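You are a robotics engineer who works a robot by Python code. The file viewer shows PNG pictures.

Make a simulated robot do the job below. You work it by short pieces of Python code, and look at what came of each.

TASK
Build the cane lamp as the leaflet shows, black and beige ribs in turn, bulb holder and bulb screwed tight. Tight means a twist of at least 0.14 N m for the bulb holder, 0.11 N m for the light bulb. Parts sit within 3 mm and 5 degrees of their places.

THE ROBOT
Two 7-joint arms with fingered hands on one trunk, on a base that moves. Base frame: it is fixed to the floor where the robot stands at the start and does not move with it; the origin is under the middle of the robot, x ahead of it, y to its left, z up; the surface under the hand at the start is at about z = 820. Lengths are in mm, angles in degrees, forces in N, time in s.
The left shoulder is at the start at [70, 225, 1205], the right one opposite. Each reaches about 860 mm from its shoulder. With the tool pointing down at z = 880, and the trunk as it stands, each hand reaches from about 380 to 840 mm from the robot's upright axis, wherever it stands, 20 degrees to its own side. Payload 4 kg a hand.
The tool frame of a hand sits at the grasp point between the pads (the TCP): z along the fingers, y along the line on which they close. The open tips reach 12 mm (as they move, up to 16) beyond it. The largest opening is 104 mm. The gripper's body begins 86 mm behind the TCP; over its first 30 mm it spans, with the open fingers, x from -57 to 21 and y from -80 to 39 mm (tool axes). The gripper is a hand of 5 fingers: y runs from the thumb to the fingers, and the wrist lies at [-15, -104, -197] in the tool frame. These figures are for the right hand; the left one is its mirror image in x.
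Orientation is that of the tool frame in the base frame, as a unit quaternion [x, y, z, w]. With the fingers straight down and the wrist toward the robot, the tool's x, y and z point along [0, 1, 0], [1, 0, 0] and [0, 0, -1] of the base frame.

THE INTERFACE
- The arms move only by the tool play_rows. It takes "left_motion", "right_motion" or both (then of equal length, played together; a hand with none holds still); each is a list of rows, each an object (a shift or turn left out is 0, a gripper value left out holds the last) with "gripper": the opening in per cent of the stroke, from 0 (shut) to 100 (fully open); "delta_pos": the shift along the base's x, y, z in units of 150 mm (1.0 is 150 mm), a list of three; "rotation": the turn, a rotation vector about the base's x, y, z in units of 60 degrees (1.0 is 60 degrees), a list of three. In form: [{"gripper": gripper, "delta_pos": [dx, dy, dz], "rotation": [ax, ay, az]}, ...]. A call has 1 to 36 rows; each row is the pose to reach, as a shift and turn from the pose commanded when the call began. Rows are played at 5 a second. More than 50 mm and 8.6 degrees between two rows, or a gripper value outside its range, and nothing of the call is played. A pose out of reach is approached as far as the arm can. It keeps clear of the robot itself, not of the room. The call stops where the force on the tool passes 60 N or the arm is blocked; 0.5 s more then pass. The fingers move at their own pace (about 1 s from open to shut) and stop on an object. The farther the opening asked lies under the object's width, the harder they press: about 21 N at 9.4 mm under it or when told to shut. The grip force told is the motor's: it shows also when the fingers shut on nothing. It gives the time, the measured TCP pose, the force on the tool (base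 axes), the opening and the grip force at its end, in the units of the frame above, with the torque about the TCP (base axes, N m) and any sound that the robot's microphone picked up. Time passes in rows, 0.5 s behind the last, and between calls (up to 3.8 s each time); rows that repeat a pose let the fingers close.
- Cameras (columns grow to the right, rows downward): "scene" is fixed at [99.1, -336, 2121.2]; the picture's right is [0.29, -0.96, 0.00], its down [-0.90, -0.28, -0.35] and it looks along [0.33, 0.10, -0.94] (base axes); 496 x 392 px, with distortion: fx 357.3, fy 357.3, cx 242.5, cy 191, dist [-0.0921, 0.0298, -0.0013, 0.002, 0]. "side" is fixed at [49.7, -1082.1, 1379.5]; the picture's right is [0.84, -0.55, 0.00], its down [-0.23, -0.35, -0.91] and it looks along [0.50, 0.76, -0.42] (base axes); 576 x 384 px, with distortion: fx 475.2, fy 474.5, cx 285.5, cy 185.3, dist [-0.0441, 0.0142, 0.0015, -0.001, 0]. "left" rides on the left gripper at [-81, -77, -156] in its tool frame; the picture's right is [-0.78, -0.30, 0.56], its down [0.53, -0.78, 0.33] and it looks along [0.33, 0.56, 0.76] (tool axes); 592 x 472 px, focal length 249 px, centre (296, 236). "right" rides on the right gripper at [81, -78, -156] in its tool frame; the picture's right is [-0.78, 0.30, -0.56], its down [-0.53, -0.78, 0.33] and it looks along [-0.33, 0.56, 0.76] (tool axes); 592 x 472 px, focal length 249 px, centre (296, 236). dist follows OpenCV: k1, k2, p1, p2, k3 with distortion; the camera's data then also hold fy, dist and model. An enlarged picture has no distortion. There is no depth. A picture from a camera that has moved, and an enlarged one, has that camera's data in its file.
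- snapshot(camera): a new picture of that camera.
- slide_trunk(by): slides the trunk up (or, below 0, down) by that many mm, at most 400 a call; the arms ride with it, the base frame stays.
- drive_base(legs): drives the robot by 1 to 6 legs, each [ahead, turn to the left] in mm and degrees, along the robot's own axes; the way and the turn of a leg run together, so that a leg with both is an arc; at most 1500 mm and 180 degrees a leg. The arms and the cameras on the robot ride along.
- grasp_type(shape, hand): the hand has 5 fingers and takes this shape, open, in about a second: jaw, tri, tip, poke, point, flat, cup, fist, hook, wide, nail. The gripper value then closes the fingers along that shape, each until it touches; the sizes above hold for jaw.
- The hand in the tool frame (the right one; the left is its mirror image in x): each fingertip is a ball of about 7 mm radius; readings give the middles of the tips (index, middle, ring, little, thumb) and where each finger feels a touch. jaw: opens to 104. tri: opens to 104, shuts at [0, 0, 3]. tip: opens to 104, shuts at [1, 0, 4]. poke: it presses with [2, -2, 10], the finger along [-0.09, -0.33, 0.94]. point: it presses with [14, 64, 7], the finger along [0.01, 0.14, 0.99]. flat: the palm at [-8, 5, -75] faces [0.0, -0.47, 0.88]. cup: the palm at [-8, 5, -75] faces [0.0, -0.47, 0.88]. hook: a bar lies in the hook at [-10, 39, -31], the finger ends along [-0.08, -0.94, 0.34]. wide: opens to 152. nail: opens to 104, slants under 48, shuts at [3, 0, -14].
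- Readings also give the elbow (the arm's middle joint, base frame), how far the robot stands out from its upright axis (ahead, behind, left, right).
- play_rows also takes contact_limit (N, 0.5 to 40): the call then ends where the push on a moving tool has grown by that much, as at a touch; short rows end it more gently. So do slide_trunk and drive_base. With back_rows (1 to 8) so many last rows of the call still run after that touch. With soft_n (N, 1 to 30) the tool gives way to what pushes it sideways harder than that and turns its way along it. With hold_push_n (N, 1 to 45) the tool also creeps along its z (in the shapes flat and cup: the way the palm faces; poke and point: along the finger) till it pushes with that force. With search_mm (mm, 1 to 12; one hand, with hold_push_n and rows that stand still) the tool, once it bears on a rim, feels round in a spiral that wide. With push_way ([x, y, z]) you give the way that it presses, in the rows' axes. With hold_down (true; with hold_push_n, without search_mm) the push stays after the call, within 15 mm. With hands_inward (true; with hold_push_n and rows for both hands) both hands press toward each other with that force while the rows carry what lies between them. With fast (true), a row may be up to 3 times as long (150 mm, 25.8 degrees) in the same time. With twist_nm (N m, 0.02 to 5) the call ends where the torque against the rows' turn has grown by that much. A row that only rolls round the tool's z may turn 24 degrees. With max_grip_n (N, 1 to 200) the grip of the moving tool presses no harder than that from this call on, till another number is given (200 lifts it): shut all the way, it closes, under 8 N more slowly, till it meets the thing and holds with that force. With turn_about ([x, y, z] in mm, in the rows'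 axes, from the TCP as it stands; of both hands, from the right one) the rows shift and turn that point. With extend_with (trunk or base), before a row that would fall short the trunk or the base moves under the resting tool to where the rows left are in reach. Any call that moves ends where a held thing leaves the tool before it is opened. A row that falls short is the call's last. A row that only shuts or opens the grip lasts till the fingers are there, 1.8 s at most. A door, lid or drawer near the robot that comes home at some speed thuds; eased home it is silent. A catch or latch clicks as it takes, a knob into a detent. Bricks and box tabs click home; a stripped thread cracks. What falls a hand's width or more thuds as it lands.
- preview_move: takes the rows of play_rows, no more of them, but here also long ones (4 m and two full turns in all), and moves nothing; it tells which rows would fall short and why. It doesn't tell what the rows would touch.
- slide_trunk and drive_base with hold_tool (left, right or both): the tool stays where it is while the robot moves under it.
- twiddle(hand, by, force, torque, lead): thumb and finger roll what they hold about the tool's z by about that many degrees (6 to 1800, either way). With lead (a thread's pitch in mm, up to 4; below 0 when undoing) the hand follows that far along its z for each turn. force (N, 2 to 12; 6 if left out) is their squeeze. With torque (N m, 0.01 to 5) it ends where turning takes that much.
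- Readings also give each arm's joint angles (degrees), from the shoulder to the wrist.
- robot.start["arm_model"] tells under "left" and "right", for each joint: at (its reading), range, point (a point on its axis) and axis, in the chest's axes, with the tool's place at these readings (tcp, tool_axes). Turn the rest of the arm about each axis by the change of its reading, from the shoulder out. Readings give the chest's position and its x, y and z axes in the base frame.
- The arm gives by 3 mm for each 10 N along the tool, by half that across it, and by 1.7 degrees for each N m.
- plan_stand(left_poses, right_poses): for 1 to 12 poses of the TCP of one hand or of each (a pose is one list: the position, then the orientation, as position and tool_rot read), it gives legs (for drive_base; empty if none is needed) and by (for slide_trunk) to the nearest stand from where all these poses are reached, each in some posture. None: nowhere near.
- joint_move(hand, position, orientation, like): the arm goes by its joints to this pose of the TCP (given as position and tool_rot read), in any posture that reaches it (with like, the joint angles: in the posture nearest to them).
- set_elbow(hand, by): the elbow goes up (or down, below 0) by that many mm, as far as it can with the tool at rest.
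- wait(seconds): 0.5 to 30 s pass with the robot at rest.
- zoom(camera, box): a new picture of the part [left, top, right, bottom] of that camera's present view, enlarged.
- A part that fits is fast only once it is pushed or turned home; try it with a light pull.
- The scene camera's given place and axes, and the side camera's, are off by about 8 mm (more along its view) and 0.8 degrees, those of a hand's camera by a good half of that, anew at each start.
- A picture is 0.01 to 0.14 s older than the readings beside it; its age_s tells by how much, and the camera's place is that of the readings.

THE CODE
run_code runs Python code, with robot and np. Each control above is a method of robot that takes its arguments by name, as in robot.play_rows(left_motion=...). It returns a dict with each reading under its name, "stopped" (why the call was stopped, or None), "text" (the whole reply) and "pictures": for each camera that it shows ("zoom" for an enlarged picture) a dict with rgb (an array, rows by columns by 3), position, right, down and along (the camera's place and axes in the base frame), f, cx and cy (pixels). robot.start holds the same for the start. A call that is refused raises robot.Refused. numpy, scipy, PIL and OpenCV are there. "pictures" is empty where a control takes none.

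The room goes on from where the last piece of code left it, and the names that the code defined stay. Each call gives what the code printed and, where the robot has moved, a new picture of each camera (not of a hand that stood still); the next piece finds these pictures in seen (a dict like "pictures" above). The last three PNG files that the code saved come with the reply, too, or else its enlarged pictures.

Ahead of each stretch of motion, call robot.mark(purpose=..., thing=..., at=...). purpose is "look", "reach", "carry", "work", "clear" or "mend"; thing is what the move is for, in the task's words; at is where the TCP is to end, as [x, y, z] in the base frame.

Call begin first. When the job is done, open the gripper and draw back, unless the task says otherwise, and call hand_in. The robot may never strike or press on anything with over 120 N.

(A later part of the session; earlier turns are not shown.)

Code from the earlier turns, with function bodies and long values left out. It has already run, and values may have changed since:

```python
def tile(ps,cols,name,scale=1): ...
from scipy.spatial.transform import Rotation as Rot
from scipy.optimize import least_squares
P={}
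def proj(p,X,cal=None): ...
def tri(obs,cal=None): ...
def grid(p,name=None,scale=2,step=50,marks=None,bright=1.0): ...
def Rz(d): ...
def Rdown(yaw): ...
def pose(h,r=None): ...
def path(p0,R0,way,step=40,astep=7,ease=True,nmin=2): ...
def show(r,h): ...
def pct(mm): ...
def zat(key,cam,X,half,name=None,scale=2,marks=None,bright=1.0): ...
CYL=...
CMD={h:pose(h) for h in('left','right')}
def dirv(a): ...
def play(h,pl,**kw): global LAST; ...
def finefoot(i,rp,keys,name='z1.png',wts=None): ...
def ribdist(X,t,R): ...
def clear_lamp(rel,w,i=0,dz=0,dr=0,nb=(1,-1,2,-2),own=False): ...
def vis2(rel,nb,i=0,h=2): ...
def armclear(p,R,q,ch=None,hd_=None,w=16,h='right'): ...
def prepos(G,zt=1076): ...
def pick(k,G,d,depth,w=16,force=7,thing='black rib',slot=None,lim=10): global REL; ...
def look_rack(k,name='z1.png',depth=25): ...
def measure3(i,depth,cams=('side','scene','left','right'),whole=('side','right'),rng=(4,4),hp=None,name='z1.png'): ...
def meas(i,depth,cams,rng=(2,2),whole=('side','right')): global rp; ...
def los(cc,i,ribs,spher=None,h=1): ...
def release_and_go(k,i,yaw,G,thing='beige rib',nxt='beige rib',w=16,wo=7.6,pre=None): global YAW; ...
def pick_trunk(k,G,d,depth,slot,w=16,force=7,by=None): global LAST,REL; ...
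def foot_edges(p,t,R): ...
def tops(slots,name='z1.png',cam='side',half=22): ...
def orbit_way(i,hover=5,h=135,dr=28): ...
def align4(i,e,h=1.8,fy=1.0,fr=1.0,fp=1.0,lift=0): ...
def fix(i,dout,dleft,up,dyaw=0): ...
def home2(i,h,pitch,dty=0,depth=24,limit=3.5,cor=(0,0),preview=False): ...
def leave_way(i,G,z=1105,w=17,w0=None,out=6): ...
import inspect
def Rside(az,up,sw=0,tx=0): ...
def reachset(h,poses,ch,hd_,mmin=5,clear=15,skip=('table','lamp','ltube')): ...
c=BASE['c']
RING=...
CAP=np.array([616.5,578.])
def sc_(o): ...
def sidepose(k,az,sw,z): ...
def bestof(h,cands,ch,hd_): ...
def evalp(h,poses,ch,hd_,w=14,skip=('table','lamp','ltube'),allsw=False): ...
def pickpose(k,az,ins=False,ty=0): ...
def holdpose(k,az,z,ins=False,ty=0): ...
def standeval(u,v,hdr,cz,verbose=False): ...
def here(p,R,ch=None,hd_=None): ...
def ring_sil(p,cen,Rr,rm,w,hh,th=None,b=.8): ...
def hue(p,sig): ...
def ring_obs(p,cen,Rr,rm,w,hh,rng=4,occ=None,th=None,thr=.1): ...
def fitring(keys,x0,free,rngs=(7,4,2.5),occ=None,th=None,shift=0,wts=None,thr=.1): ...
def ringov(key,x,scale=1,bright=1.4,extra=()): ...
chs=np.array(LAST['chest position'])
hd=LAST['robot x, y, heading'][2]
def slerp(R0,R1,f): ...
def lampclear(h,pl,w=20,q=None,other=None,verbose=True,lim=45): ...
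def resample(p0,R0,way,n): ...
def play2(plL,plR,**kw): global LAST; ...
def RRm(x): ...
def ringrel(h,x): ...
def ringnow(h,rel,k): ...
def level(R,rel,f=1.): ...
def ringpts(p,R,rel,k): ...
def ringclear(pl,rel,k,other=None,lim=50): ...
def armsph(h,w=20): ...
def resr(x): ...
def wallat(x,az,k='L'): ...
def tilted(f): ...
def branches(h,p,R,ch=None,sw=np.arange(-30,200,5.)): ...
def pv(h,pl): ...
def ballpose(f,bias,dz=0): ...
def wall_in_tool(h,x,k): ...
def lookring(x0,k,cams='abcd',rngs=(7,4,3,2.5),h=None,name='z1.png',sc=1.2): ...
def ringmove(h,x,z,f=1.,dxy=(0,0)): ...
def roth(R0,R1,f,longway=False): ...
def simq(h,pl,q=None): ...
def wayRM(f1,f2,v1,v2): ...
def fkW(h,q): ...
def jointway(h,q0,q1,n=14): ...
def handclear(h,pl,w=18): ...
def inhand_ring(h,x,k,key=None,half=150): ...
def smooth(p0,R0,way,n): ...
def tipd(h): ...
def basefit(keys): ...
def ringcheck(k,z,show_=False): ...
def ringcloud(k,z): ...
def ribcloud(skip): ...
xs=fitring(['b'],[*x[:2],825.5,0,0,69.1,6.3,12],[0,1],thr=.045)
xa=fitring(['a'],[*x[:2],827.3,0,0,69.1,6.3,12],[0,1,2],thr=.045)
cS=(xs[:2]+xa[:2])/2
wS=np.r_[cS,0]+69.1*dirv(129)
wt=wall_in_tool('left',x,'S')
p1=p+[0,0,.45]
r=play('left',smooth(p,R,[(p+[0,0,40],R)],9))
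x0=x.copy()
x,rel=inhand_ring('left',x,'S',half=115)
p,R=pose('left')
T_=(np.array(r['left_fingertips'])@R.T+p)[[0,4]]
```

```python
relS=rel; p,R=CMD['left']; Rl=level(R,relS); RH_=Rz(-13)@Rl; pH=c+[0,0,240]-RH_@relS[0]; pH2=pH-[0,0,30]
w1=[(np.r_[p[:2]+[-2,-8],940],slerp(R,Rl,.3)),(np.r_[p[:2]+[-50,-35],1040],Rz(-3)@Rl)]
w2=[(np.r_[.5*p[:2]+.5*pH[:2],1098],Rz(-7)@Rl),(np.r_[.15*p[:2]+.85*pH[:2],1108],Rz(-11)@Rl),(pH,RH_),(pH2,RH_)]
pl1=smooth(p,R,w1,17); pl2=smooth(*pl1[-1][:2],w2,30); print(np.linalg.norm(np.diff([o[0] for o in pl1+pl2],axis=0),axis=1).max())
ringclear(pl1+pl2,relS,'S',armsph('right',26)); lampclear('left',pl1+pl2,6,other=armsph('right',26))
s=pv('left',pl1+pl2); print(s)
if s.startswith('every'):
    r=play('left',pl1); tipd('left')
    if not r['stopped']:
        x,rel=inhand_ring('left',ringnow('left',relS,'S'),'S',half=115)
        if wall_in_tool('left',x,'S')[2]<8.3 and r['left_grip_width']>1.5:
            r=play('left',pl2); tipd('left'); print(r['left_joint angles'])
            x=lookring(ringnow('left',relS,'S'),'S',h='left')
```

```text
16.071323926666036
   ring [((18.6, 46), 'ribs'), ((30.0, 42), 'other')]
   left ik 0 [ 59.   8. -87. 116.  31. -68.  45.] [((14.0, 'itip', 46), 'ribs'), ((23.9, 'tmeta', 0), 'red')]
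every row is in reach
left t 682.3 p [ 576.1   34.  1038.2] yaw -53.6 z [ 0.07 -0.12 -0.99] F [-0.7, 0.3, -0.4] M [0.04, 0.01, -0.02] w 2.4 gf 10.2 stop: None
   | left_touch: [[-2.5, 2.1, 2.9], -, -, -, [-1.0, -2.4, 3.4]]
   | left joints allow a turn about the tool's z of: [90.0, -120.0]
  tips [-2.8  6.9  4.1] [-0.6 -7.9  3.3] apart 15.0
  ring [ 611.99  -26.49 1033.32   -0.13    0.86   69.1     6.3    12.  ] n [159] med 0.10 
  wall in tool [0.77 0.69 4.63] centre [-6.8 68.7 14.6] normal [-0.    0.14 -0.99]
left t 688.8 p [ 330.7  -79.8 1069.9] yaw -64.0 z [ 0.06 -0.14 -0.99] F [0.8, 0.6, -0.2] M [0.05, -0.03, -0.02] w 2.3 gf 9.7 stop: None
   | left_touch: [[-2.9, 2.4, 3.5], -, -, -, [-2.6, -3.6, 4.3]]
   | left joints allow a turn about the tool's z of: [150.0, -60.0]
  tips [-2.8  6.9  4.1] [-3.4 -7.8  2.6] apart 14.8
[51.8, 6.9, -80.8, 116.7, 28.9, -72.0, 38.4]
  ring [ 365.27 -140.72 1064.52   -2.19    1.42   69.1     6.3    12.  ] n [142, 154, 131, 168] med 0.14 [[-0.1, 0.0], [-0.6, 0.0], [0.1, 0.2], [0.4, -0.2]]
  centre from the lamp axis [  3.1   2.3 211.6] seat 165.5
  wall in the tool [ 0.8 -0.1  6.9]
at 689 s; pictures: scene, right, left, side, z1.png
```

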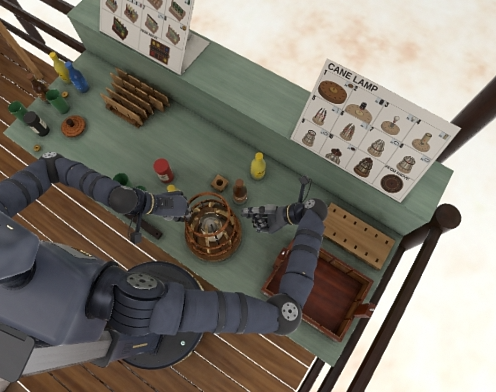

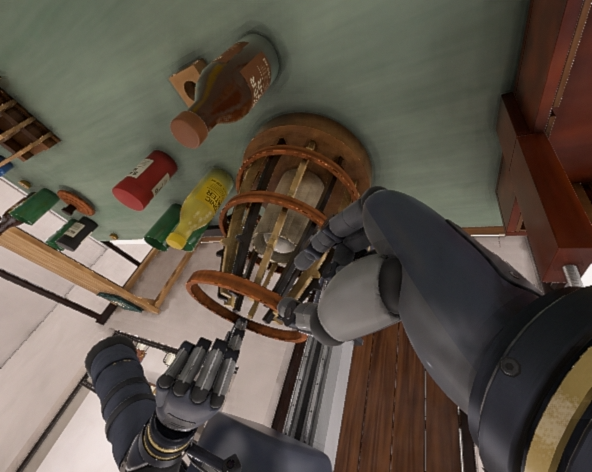

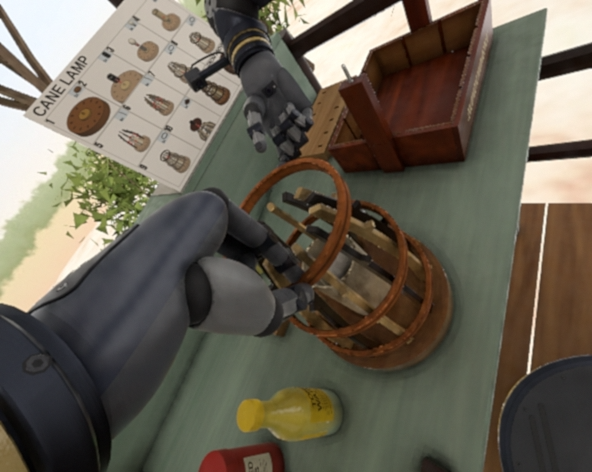

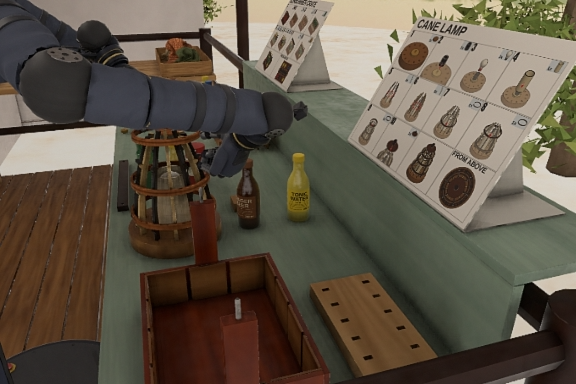

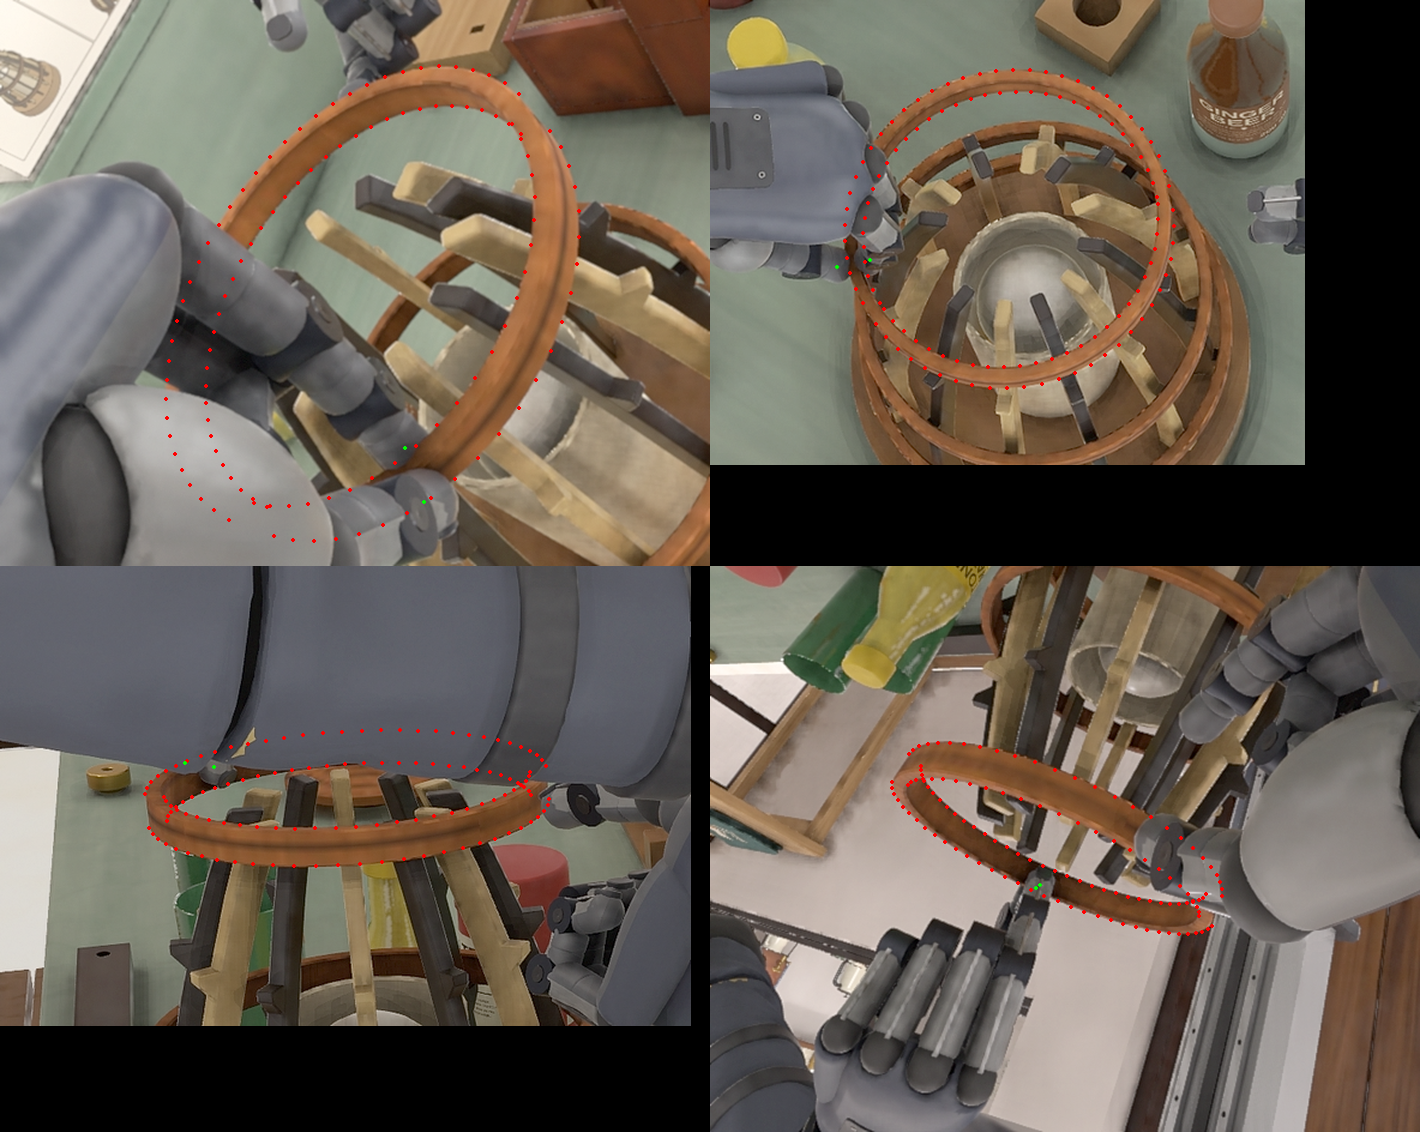

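```python
def wallown(x,az,k): 
    d=dirv(az); n=RRm(x)[:,2]; d=d-[0,0,(d@n)/n[2]]; return x[:3]+RING[k]['r']*d/np.linalg.norm(d)
p,R=CMD['right']; pm=pose('right')[0]; wS=wallown(x,-64,'S'); p1=wS-R@[.6,-.8,3.4]+(p-pm)*.5; print((wS-pm)@R,p1)
pl=path(p,R,[(p1,R,pct(23))],11,4); lampclear('right',pl,23,other=armsph('left',6)); s=pv('right',pl+[(p1-[3,2,48],R,None)]); print(s)
if s.startswith('every'):
    robot.mark(purpose='reach',thing='small ring',at=p1.tolist()); r=play('right',pl); tipd('right')
    x=lookring(x,'S',h='right'); xd=fitring(['d'],x,[0,1,2,3,4],rngs=(3,2.5),thr=.04); xf=fitring(['b','c'],x,[0,1,2,3,4],rngs=(3,2.5),thr=.04)
    print(wall_in_tool('right',xd,'S').round(1),wall_in_tool('right',xf,'S').round(1),pose('right')[0]-CMD['right'][0])
    p,R=pose('right'); T_=(np.array(r['right_fingertips'])@R.T+p)[[0,4]]
    zat('e','right',T_.mean(0),50,None); zat('f','side',T_.mean(0),16,None); zat('g','scene',T_.mean(0),14,None)
    tile([ringov(k,x,1.,extra=[T_]) for k in'efg'],3,'z2.png')
```

```text
[ 3.74 -3.48 48.21] [ 396.   -207.01 1065.18]
   right ik 0 [ 26.  67. -40.  84. 123. -87.  76.] [((14.4, 'itip', 5), 'ribs')]
every row is in reach
right t 690.2 p [ 397.4 -208.3 1063.1] yaw -109.6 z [-0.24  0.97 -0.  ] F [-1.0, 0.1, -0.4] M [0.0, 0.01, -0.03] w 22.4 gf 0.0 stop: None
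   | right joints allow a turn about the tool's z of: [50.0, -150.0]
  tips [ 0.1 18.4  4.2] [  0. -20.   3.] apart 38.4
  ring [ 365.09 -140.53 1065.51   -2.16    1.47   69.1     6.3    12.  ] n [138, 156, 118, 145] med 0.15 [[-0.2, 0.7], [0.0, 0.1], [1.0, 1.3], [1.5, 0.3]]
  centre from the lamp axis [  2.9   2.5 212.6] seat 165.5
  wall in the tool [ 0.6 -3.9  6.3]
  ring [ 364.5  -142.77 1065.61   -2.16    1.31   69.1     6.3    12.  ] n [142] med 0.10 
  ring [ 365.64 -140.28 1063.7    -2.07    1.59   69.1     6.3    12.  ] n [156, 140] med 0.17 
[ 0.7 -4.1  4.5] [ 0.6 -2.   6.2] [ 0.98 -0.9  -1.45]
at 690 s; pictures: scene, right, side, z1.png, z2.png
```

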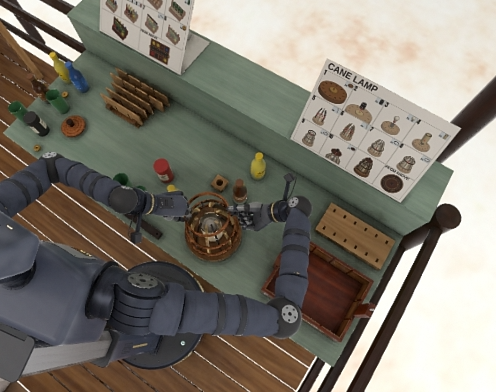

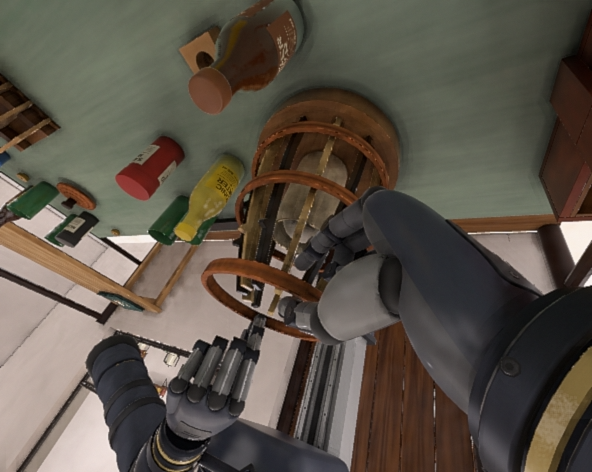

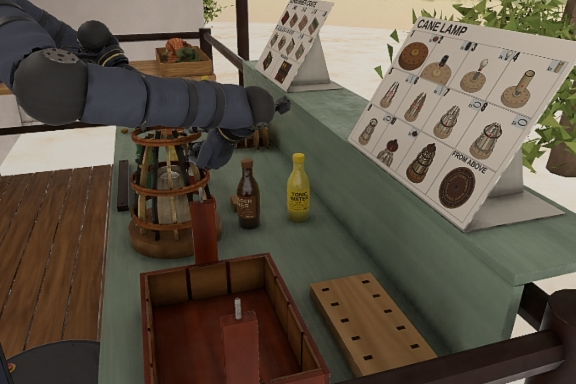

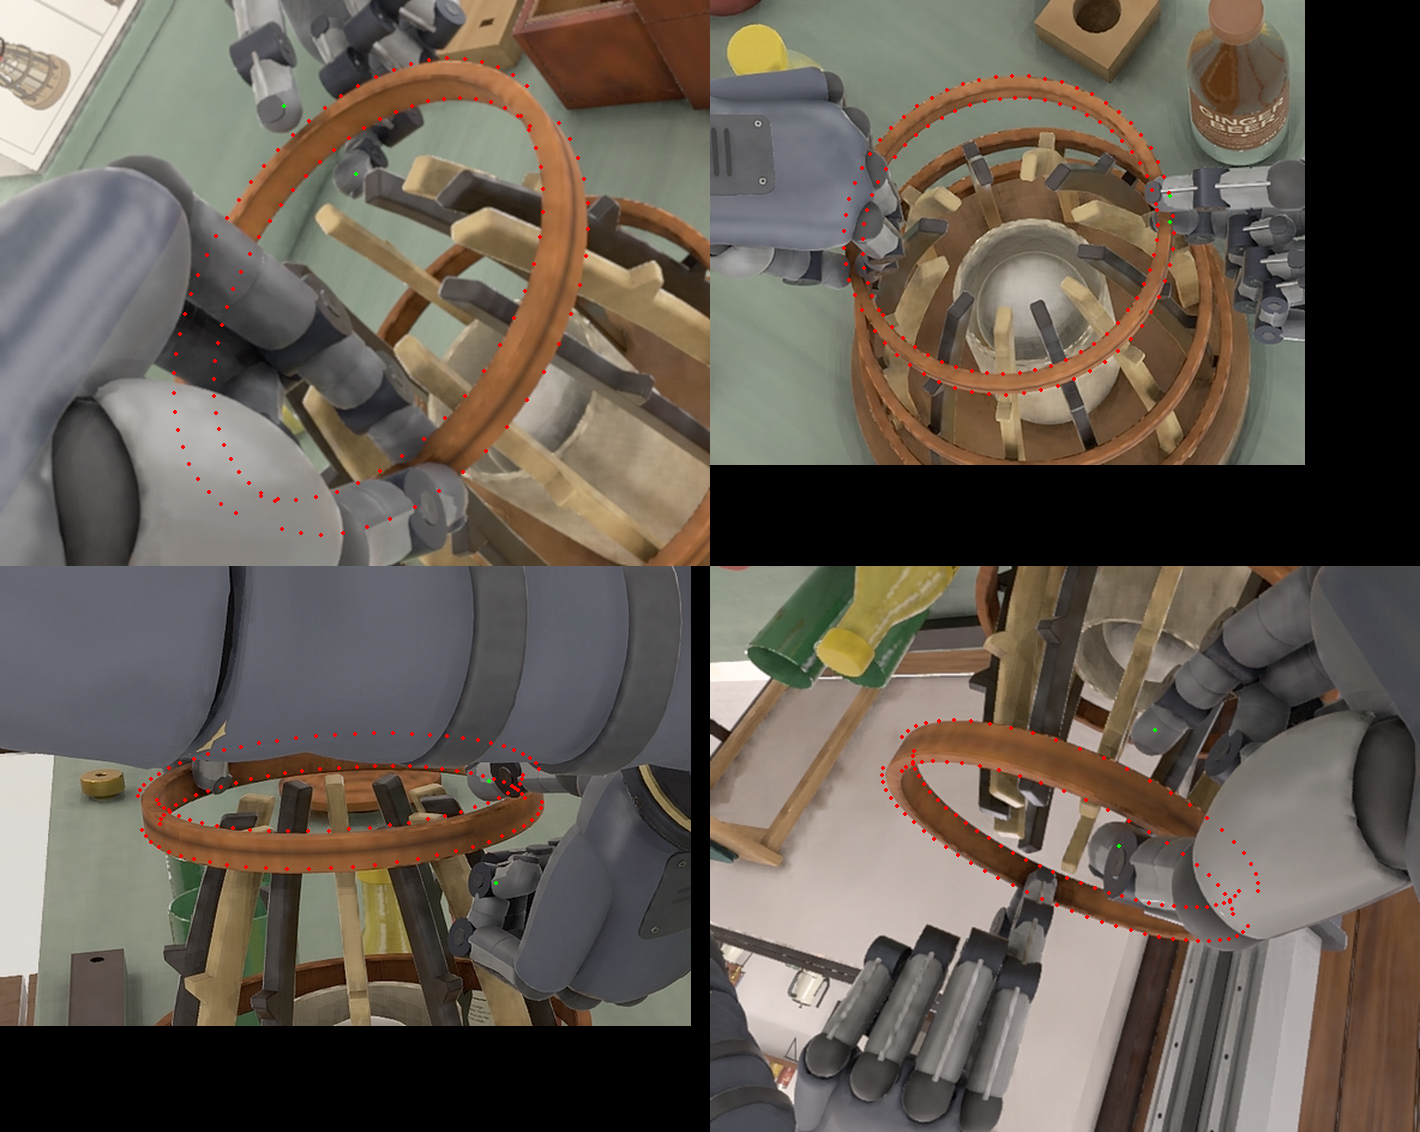

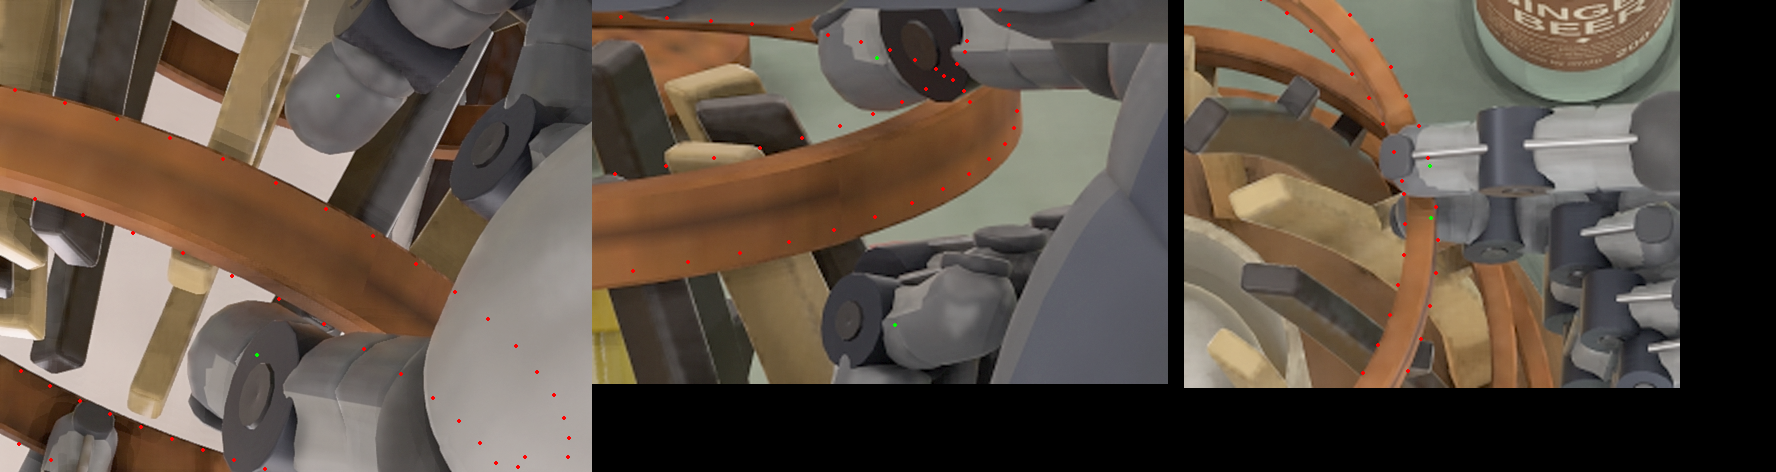

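```python
p,R=CMD['right']; p1=p+R@[0,-1.8,2.2]
r=play('right',[((p+p1)/2,R,None),(p1,R,pct(19)),(p1,R,0),(p1,R,0),(p1,R,0),(p1,R,0)],max_grip_n=11); tipd('right'); show(r,'left'); tipd('left')
x=lookring(x,'S',h='right')
```

```text
right t 692.4 p [ 396.1 -204.7 1065.5] yaw -109.6 z [-0.24  0.97 -0.  ] F [0.7, 0.4, 0.2] M [-0.04, -0.01, 0.0] w 9.3 gf 11.1 stop: None
   | right_mean force: [-0.12, 0.0, 0.09]
   | right_touch: [[2.4, 5.7, 4.6], -, -, -, [1.3, -7.1, 3.6]]
   | right joints allow a turn about the tool's z of: [50.0, -150.0]
  tips [ 1.6 10.   4.1] [ -0.3 -11.8   3.3] apart 21.9
left t 692.4 p [ 330.8  -79.9 1069.9] yaw -64.0 z [ 0.06 -0.14 -0.99] F [-0.5, 0.2, -1.0] M [0.02, 0.02, 0.02] w 1.2 gf 9.9 stop: None
   | left_mean force: [-0.36, 0.27, -0.03]
   | left_touch: [[-2.3, 3.3, 2.8], -, -, -, [-1.1, -2.6, 3.5]]
   | right joints allow a turn about the tool's z of: [50.0, -150.0]
  tips [-2.   7.5  4.2] [-1.6 -8.3  3.4] apart 15.8
  ring [ 368.69 -138.66 1065.74    0.     -3.04   69.1     6.3    12.  ] n [132, 158, 119, 146] med 0.17 [[0.1, 0.3], [-0.0, 0.1], [0.8, 1.1], [1.1, -0.1]]
  centre from the lamp axis [  6.5   4.3 212.8] seat 165.5
  wall in the tool [ 0.7 -1.7  2.6]
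at 692 s; pictures: scene, right, side, z1.png
```

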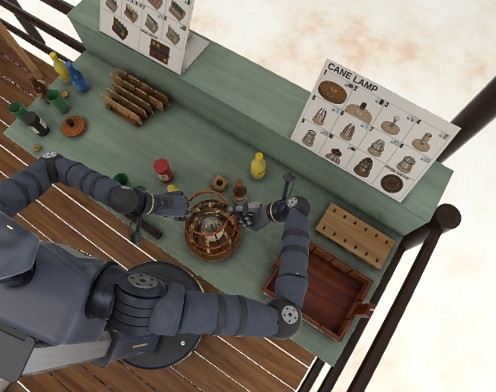

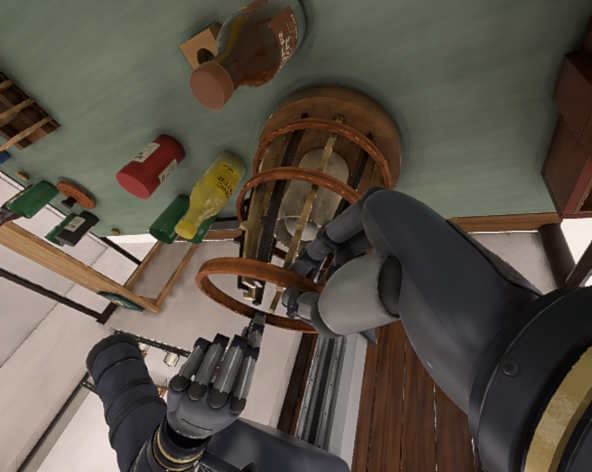

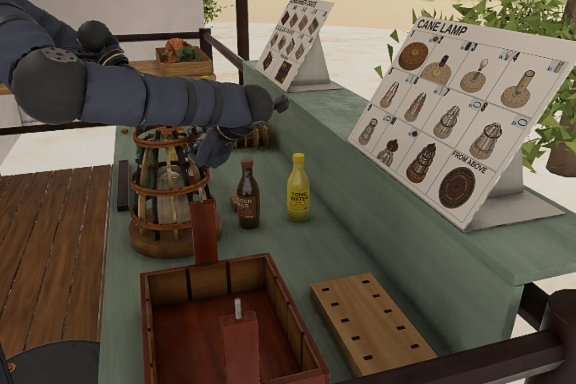

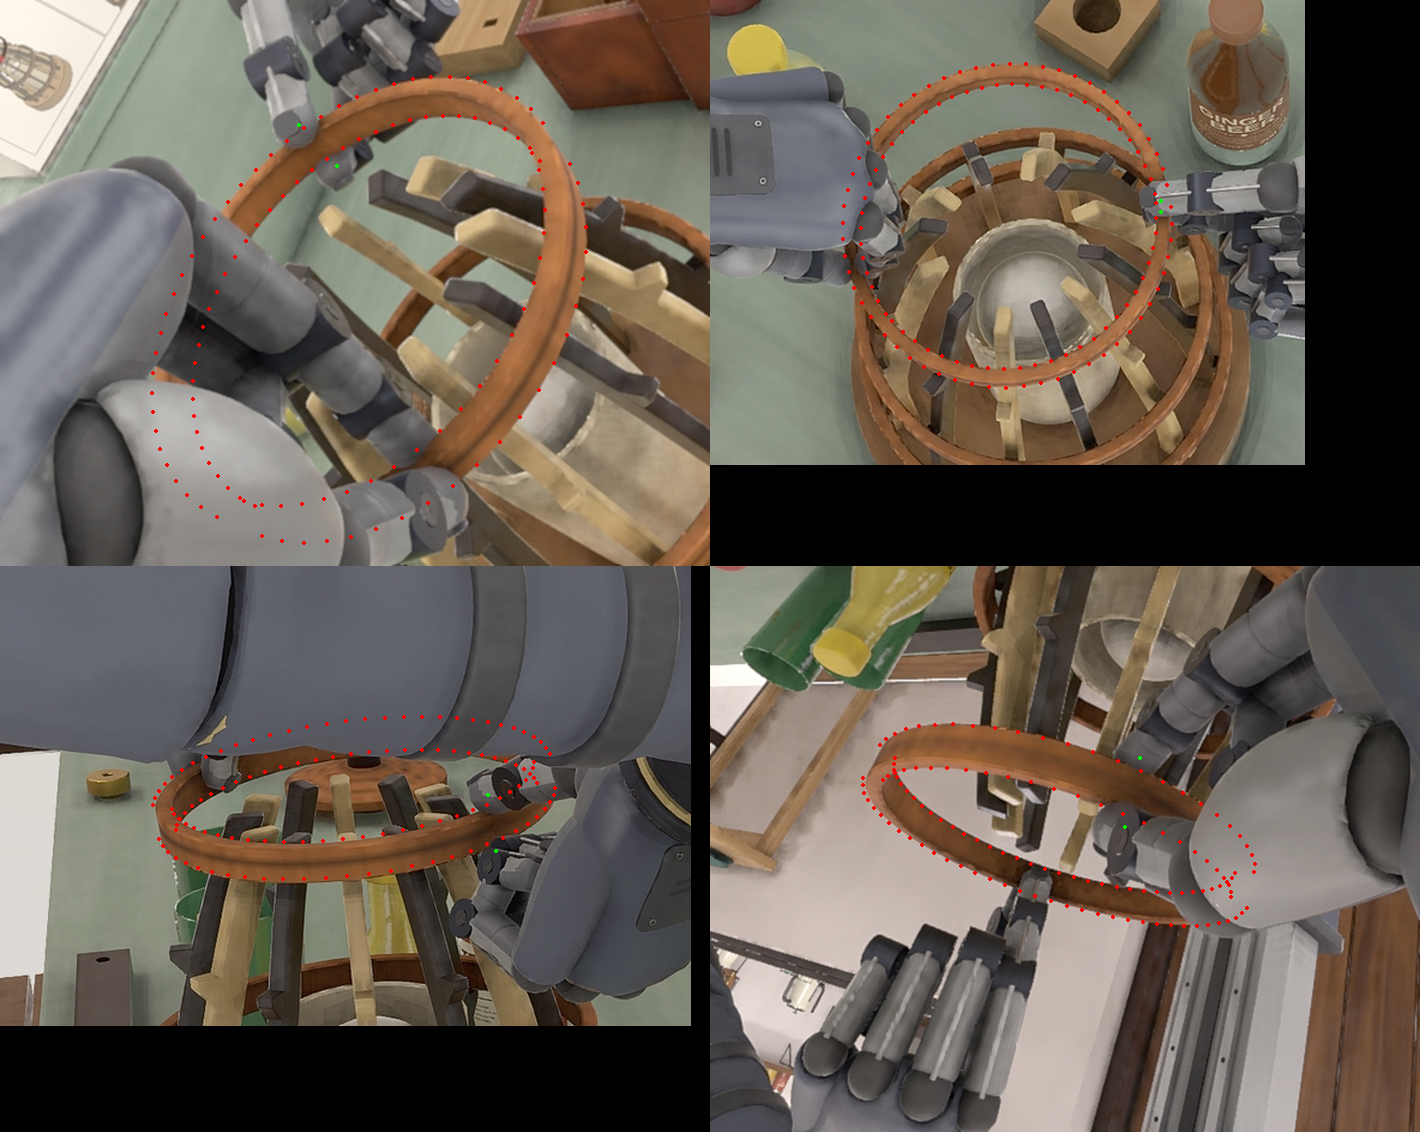

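```python
xS=x.copy()
im1=zat('k1','scene',np.r_[CAP+[-10,50],870],48,None,1.5,bright=1.3); im2=zat('k2','right',np.r_[CAP+[-10,50],870],50,None,1.3,bright=1.3)
im3=grid(P['d_cap'],None,1.3,bright=1.3); im4=grid(P['scC'],None,1.5,bright=1.3)
tile([im1,im2,im3,im4],2,'z1.png'); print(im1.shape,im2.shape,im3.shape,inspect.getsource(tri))
```

```text
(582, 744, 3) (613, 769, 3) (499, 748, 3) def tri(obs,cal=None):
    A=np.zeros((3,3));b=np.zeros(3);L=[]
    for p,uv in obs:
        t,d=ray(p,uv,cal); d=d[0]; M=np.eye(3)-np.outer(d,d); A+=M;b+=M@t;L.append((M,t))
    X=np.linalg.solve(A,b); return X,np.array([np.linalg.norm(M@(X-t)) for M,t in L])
at 692 s; pictures: z1.png
```

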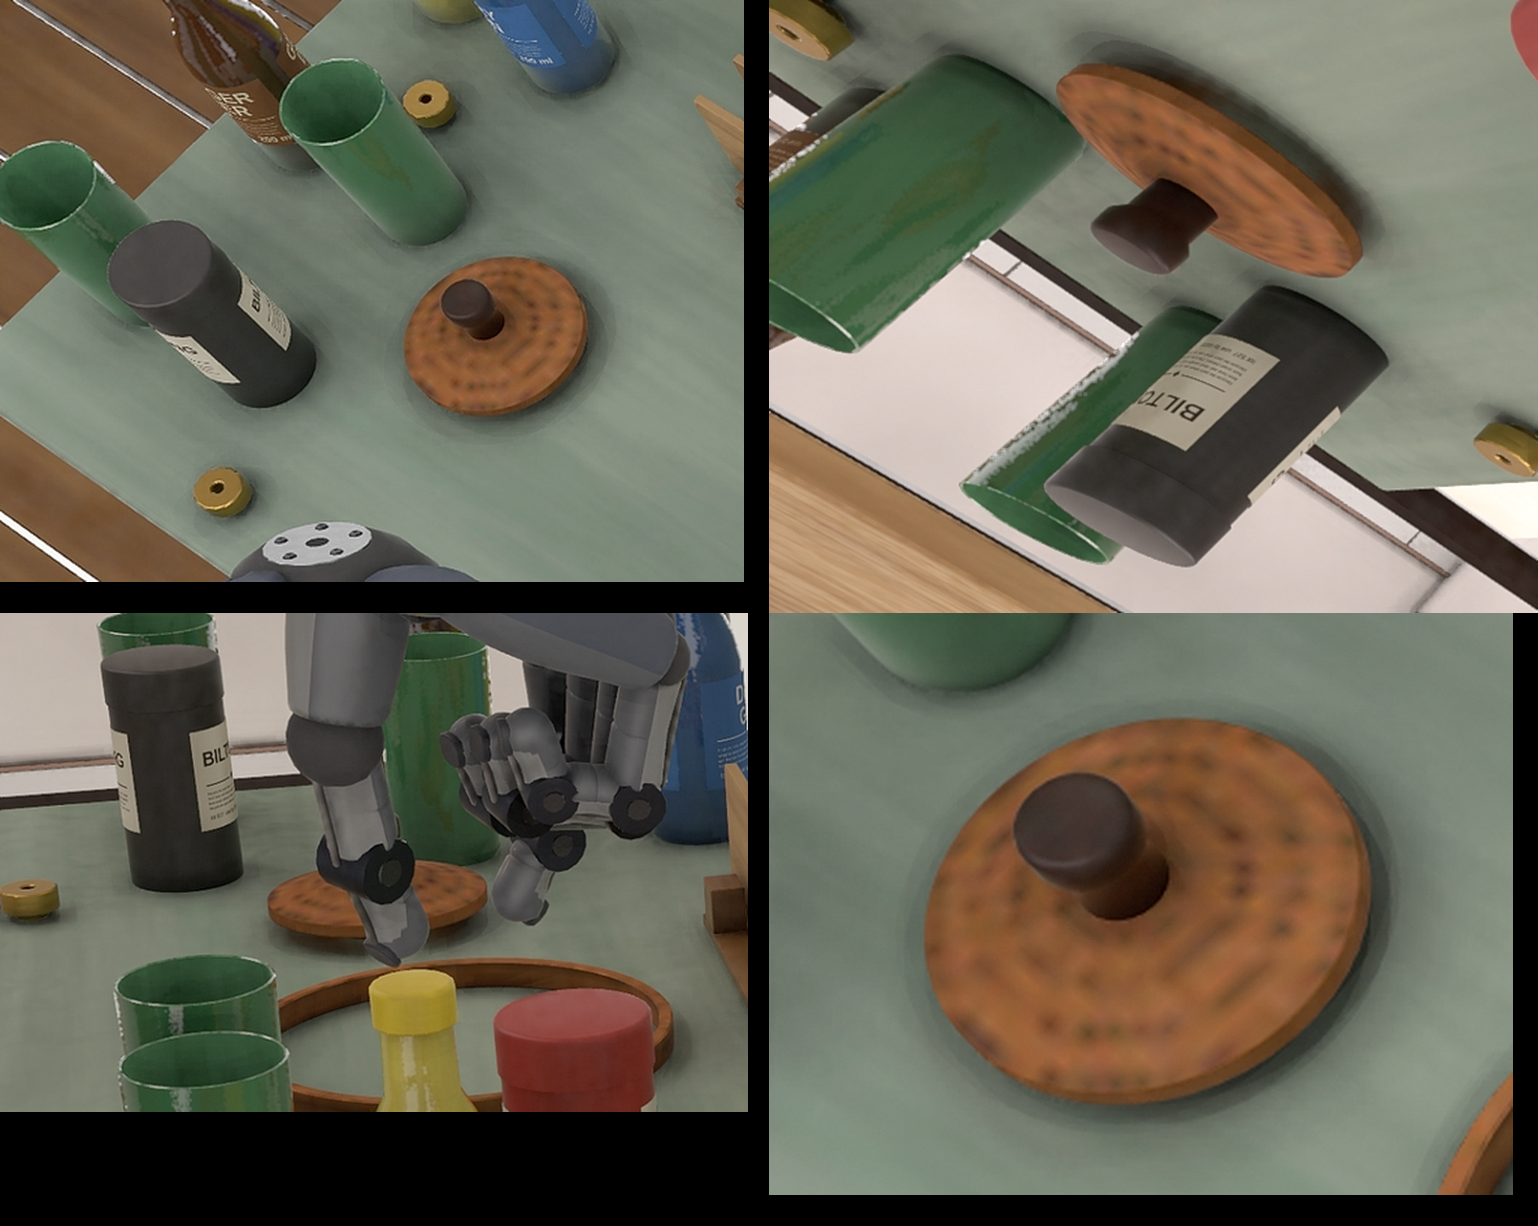

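```python
def uvp(key,xy,off,sc): return (P[key],(np.array(xy,float)-off)/sc)
for n_,obs in dict(can=[('k1',(158,263),(0,0),1.5),('k2',(1120,520),(769,0),1.3),('d_cap',(161,660),(0,613),1.3)],
                   glass=[('k1',(333,101),(0,0),1.5),('d_cap',(432,645),(0,613),1.3)],
                   knob=[('k1',(465,299),(0,0),1.5),('k2',(1131,247),(769,0),1.3),('scC',(1074,820),(769,613),1.5)],
                   neckfoot=[('scC',(1124,877),(769,613),1.5),('k2',(1189,202),(769,0),1.3)]).items():
    X,e_=tri([uvp(*o) for o in obs]); print(n_,X.round(1),e_.round(1)); globals()['X_'+n_]=X
CYL['can']=(X_can,32,X_can[2]+2)
# the disc: silhouette in three views
def discfit(keys,x0,free,rngs=(6,3,2.5),thr=.04):
    """x = cx,cy,cz(mid),rx,ry,radius,thickness"""
    x=np.array(x0,float); free=list(free); sil=lambda p,y:ring_sil(p,y[:3],RRm(y),y[5]-6,12,y[6])
    for rng in rngs:
        O=[]
        for k in keys:
            q,n,ok,s=ring_obs(P[k],x[:3],RRm(x),x[5]-6,12,x[6],rng=rng,thr=thr); A=sil(P[k],x)[0]; ok&=np.linalg.norm(np.cross(A-x[:3],RRm(x)[:,2]),axis=1)>x[5]-3; O.append((q,n,ok,s))
        def res(v):
            y=x.copy(); y[free]=v; return np.concatenate([((proj(P[k],sil(P[k],y)[0])-q)*n).sum(1)[ok]/s for k,(q,n,ok,s) in zip(keys,O)])
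        so=least_squares(res,x[free],loss='cauchy',f_scale=.4); x[free]=so.x
    print('  disc',x.round(2),[int(o[2].sum()) for o in O],'med %.2f'%np.median(abs(so.fun))); return x
xC=discfit(['scC','d_cap'],[*CAP,833,0,0,52,7],[0,1,2,5,6]); xC2=discfit(['k2'],xC,[0,1,2,6])
for y in(-30,-10,10,30,50):
    print(y,evalp('left',[(np.r_[CAP,856],Rdown(y))],chs,hd,w=45))
```

```text
can [566.5 709.5 929.1] [0.5 0.9 1. ]
glass [690.2 668.7 928.8] [0.5 0.5]
knob [619.4 579.4 872.2] [0.1 0.4 0.4]
neckfoot [618.6 578.6 847.5] [0.9 0.9]
  disc [619.11 579.45 832.93   0.     0.    51.85   6.96] [120, 79] med 0.11
  disc [619.1  582.78 832.21   0.     0.    51.85   6.77] [100] med 0.14
-30 (17, (21, 'g3', 'lmcp'), 422, -30, [49.0, 24.0, 53.0, 19.0, 12.0, -62.0, -87.0])
-10 (35, (22, 'g3', 'lmcp'), 367, -30, [41.0, 12.0, 54.0, 43.0, 8.0, -60.0, -66.0])
10 (29, (26, 'g3', 'lpip'), 334, -30, [37.0, 6.0, 52.0, 53.0, -1.0, -53.0, -42.0])
30 (30, (34, 'g3', 'rpip'), 319, -15, [31.0, 7.0, 36.0, 57.0, -11.0, -49.0, -4.0])
50 (29, (32, 'g3', 'ipip'), 317, -15, [32.0, 6.0, 33.0, 55.0, -29.0, -52.0, 28.0])
at 692 s; pictures: none, as the robot has not moved
```

```python
CAP=np.array([619.2,579.4]); RC_=Rdown(22)
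p,R=CMD['left']; wayL=[(p+[0,1,22],R,None),(p+[0,35,55],slerp(R,RC_,.08),None),(np.array([480,330,1110.]),slerp(R,RC_,.55),None),(np.r_[CAP+[-22,-22],1000],RC_,None)]
plL=path(p,R,wayL[:1],8,8,ease=False); plL+=path(*plL[-1][:2],wayL[1:],42,7.5); print(len(plL))
lampclear('left',plL+[(np.r_[CAP,856.5],RC_,pct(40))],14,other=armsph('right',12)); s=pv('left',plL+[(np.r_[CAP,856.5],RC_,None)]); print(s)
if s.startswith('every'):
    robot.mark(purpose='clear',thing='small ring',at=wayL[1][0].tolist()); r=play('left',[(p,R,pct(15))])
    robot.mark(purpose='reach',thing='cap',at=[*CAP,856.5]); r=play('left',plL); tipd('right')
    x=lookring(xS,'S',cams='bcd',h='right')
```

```text
22
   left ik 7 [ 46.  50. -71.  55.  43. -32.  52.] [((15.3, 'itip', 0), 'ribs'), ((28.7, 'rpip', 22), 'g3')]
every row is in reach
left t 693.9 p [ 330.7  -79.9 1069.9] yaw -64.0 z [ 0.06 -0.14 -0.99] F [0.1, -0.1, 0.4] M [-0.02, -0.01, 0.0] w 14.0 gf 0.1 stop: None
   | left_mean force: [0.07, 0.14, -0.19]
   | left joints allow a turn about the tool's z of: [150.0, -60.0]
left t 698.7 p [598.1 558.  998.6] yaw 21.9 z [-0. -0. -1.] F [0.0, 0.5, -0.3] M [-0.02, 0.03, 0.0] w 14.0 gf 0.1 stop: None
   | left joints allow a turn about the tool's z of: [100.0, -120.0]
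  tips [ 0.6 10.   4. ] [  0.1 -11.6   3.4] apart 21.6
  ring [ 366.39 -139.54 1062.71   -1.88   -3.57   69.1     6.3    12.  ] n [179, 145, 140] med 0.15 [[-0.0, -1.2], [1.7, 0.4], [0.0, -0.1]]
  centre from the lamp axis [  4.2   3.5 209.8] seat 165.5
  wall in the tool [ 0.5 -1.1  2.6]
at 699 s; pictures: scene, right, left, side, z1.png
```

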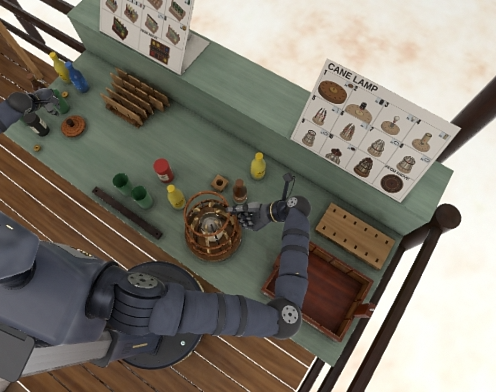

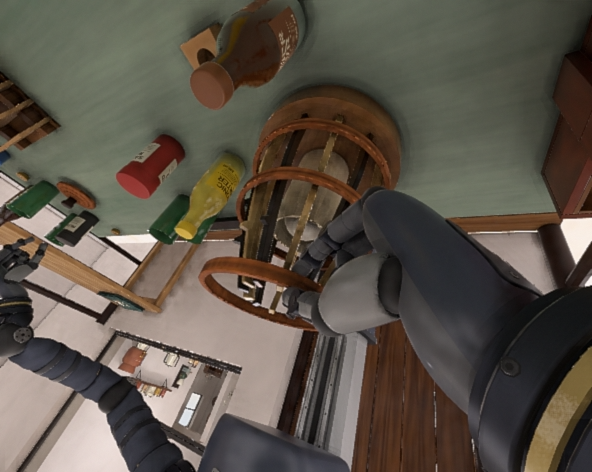

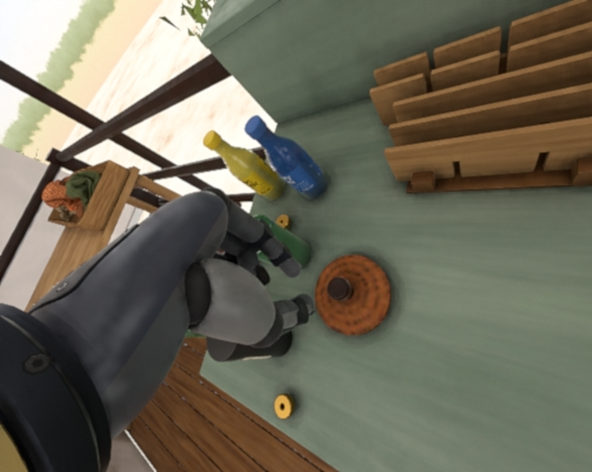

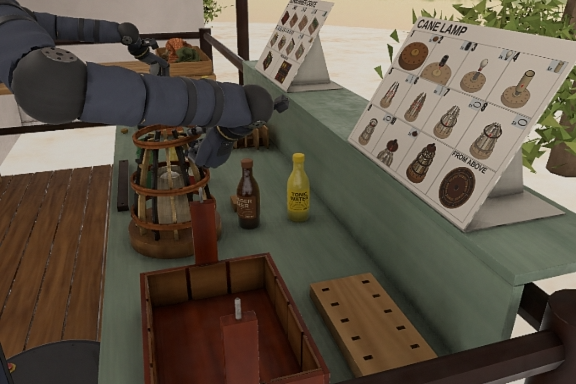

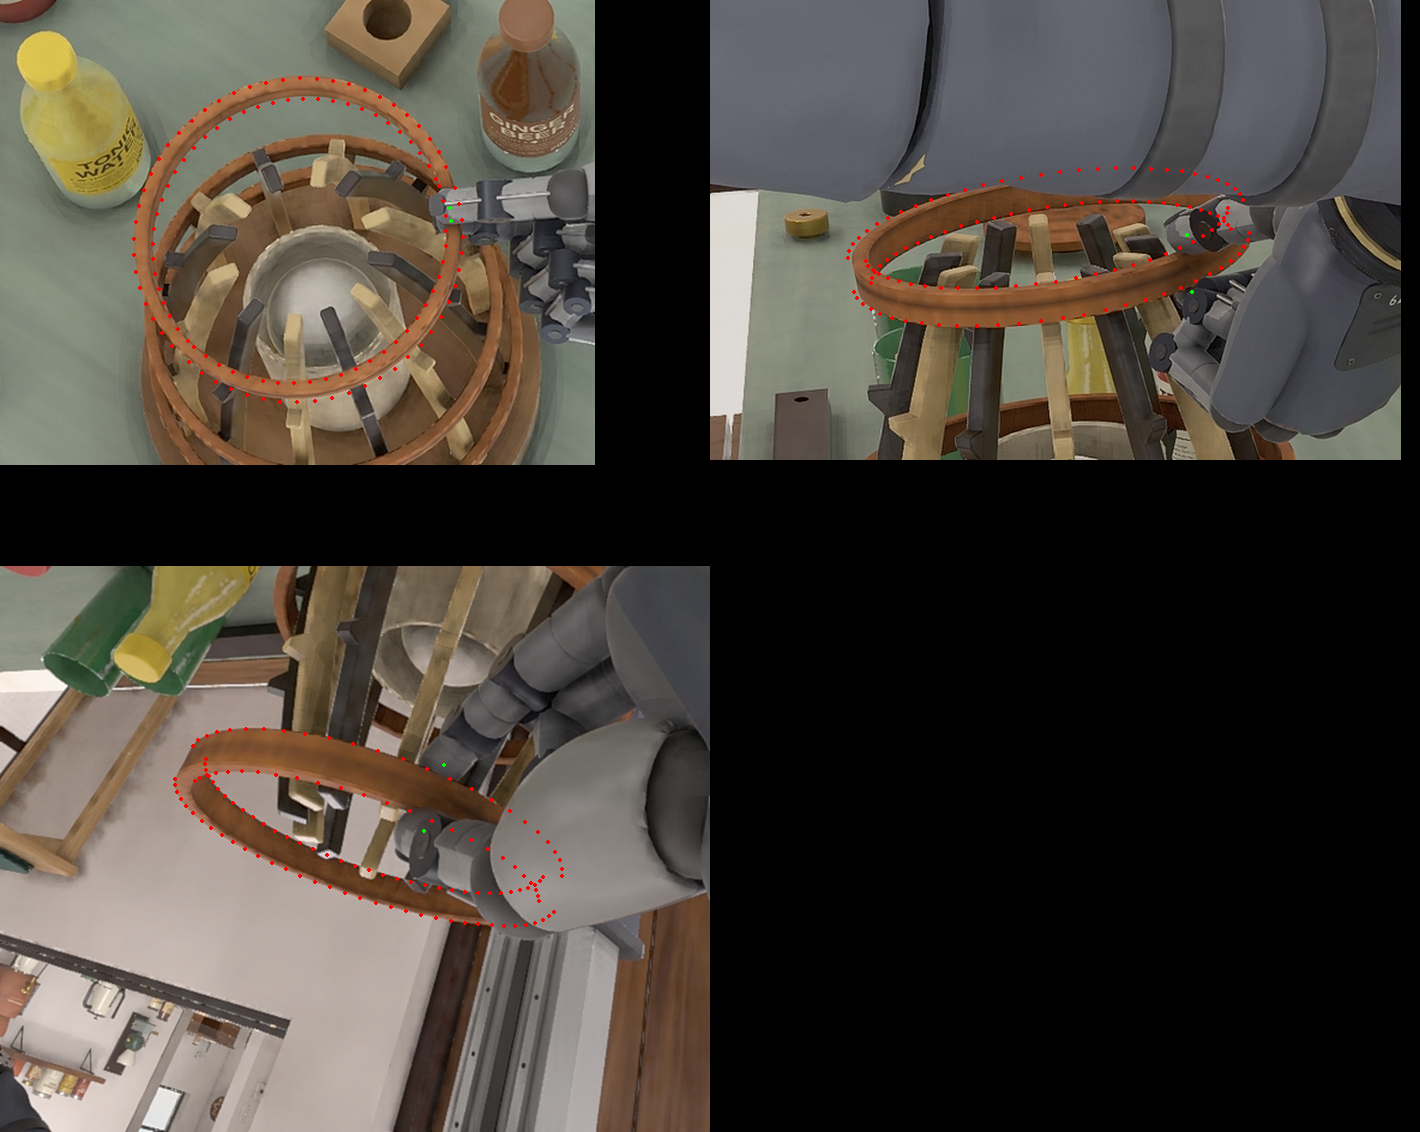

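```python
x=fitring(['b','c'],x,[0,1,2,3,4],rngs=(4,3,2.5),thr=.04); print((x[:3]-c).round(1))
def ringmove(h,x,z,f=1.,dxy=(0,0),yaw=0):
    p,R=CMD[h]; D=Rz(yaw)@Rot.from_rotvec(-f*np.radians([x[3],x[4],0])).as_matrix(); return c+[dxy[0],dxy[1],z]+D@(p-x[:3]),D@R
pa,Ra=ringmove('right',x,198,.9,yaw=1.5); pb,Rb=ringmove('right',x,175,.9,yaw=1.5); w_=pb+Rb@[.5,0,3]-c; print('pinch az',np.degrees(np.arctan2(w_[1],w_[0])))
pl=smooth(*CMD['right'],[(pa,Ra),(pb,Rb)],10); lampclear('right',pl+[(pb-[0,0,8],Rb,pct(18))],10); s=pv('right',pl+[(pb-[0,0,9],Rb,None)]); print(s)
if s.startswith('every'):
    robot.mark(purpose='carry',thing='small ring',at=(pb-[0,0,8]).tolist())
    r=play('right',pl,contact_limit=4); tipd('right'); print(r['right_joint angles'])
    x=ringcheck('S',175,True)
```

```text
ring [ 367.91 -138.9  1061.55   -1.79   -3.37   69.1     6.3    12.  ] n [181, 151] med 0.15 
[  5.7   4.1 208.6]
pinch az -64.65312085667752
   right ik 0 [ 27.  62. -43.  76. 121. -90.  71.] [((5.7, 'itip', 10), 'ribs'), ((32.5, 'itip', 10), 'ltube')]
every row is in reach
right t 701.3 p [ 392.7 -207.5 1029.3] yaw 156.1 z [-0.27  0.96  0.04] F [-0.3, 0.0, 0.2] M [-0.02, -0.01, 0.0] w 9.6 gf 10.4 stop: None
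   | right_touch: [[0.9, 5.3, 4.3], -, -, -, [1.1, -7.0, 2.9]]
   | right joints allow a turn about the tool's z of: [40.0, -140.0]
  tips [ 0.6 10.   4. ] [  1.  -11.6   3.1] apart 21.6
[27.2, 63.2, -43.4, 77.9, 122.1, -89.7, 72.4]
  ring [ 362.78 -142.67 1028.35   -0.7     1.32   69.1     6.3    12.  ] n [131, 100] med 0.22 
S off [  0.58   0.33 175.44] tilt [-0.7   1.32]
at 701 s; pictures: scene, right, side, z1.png
```

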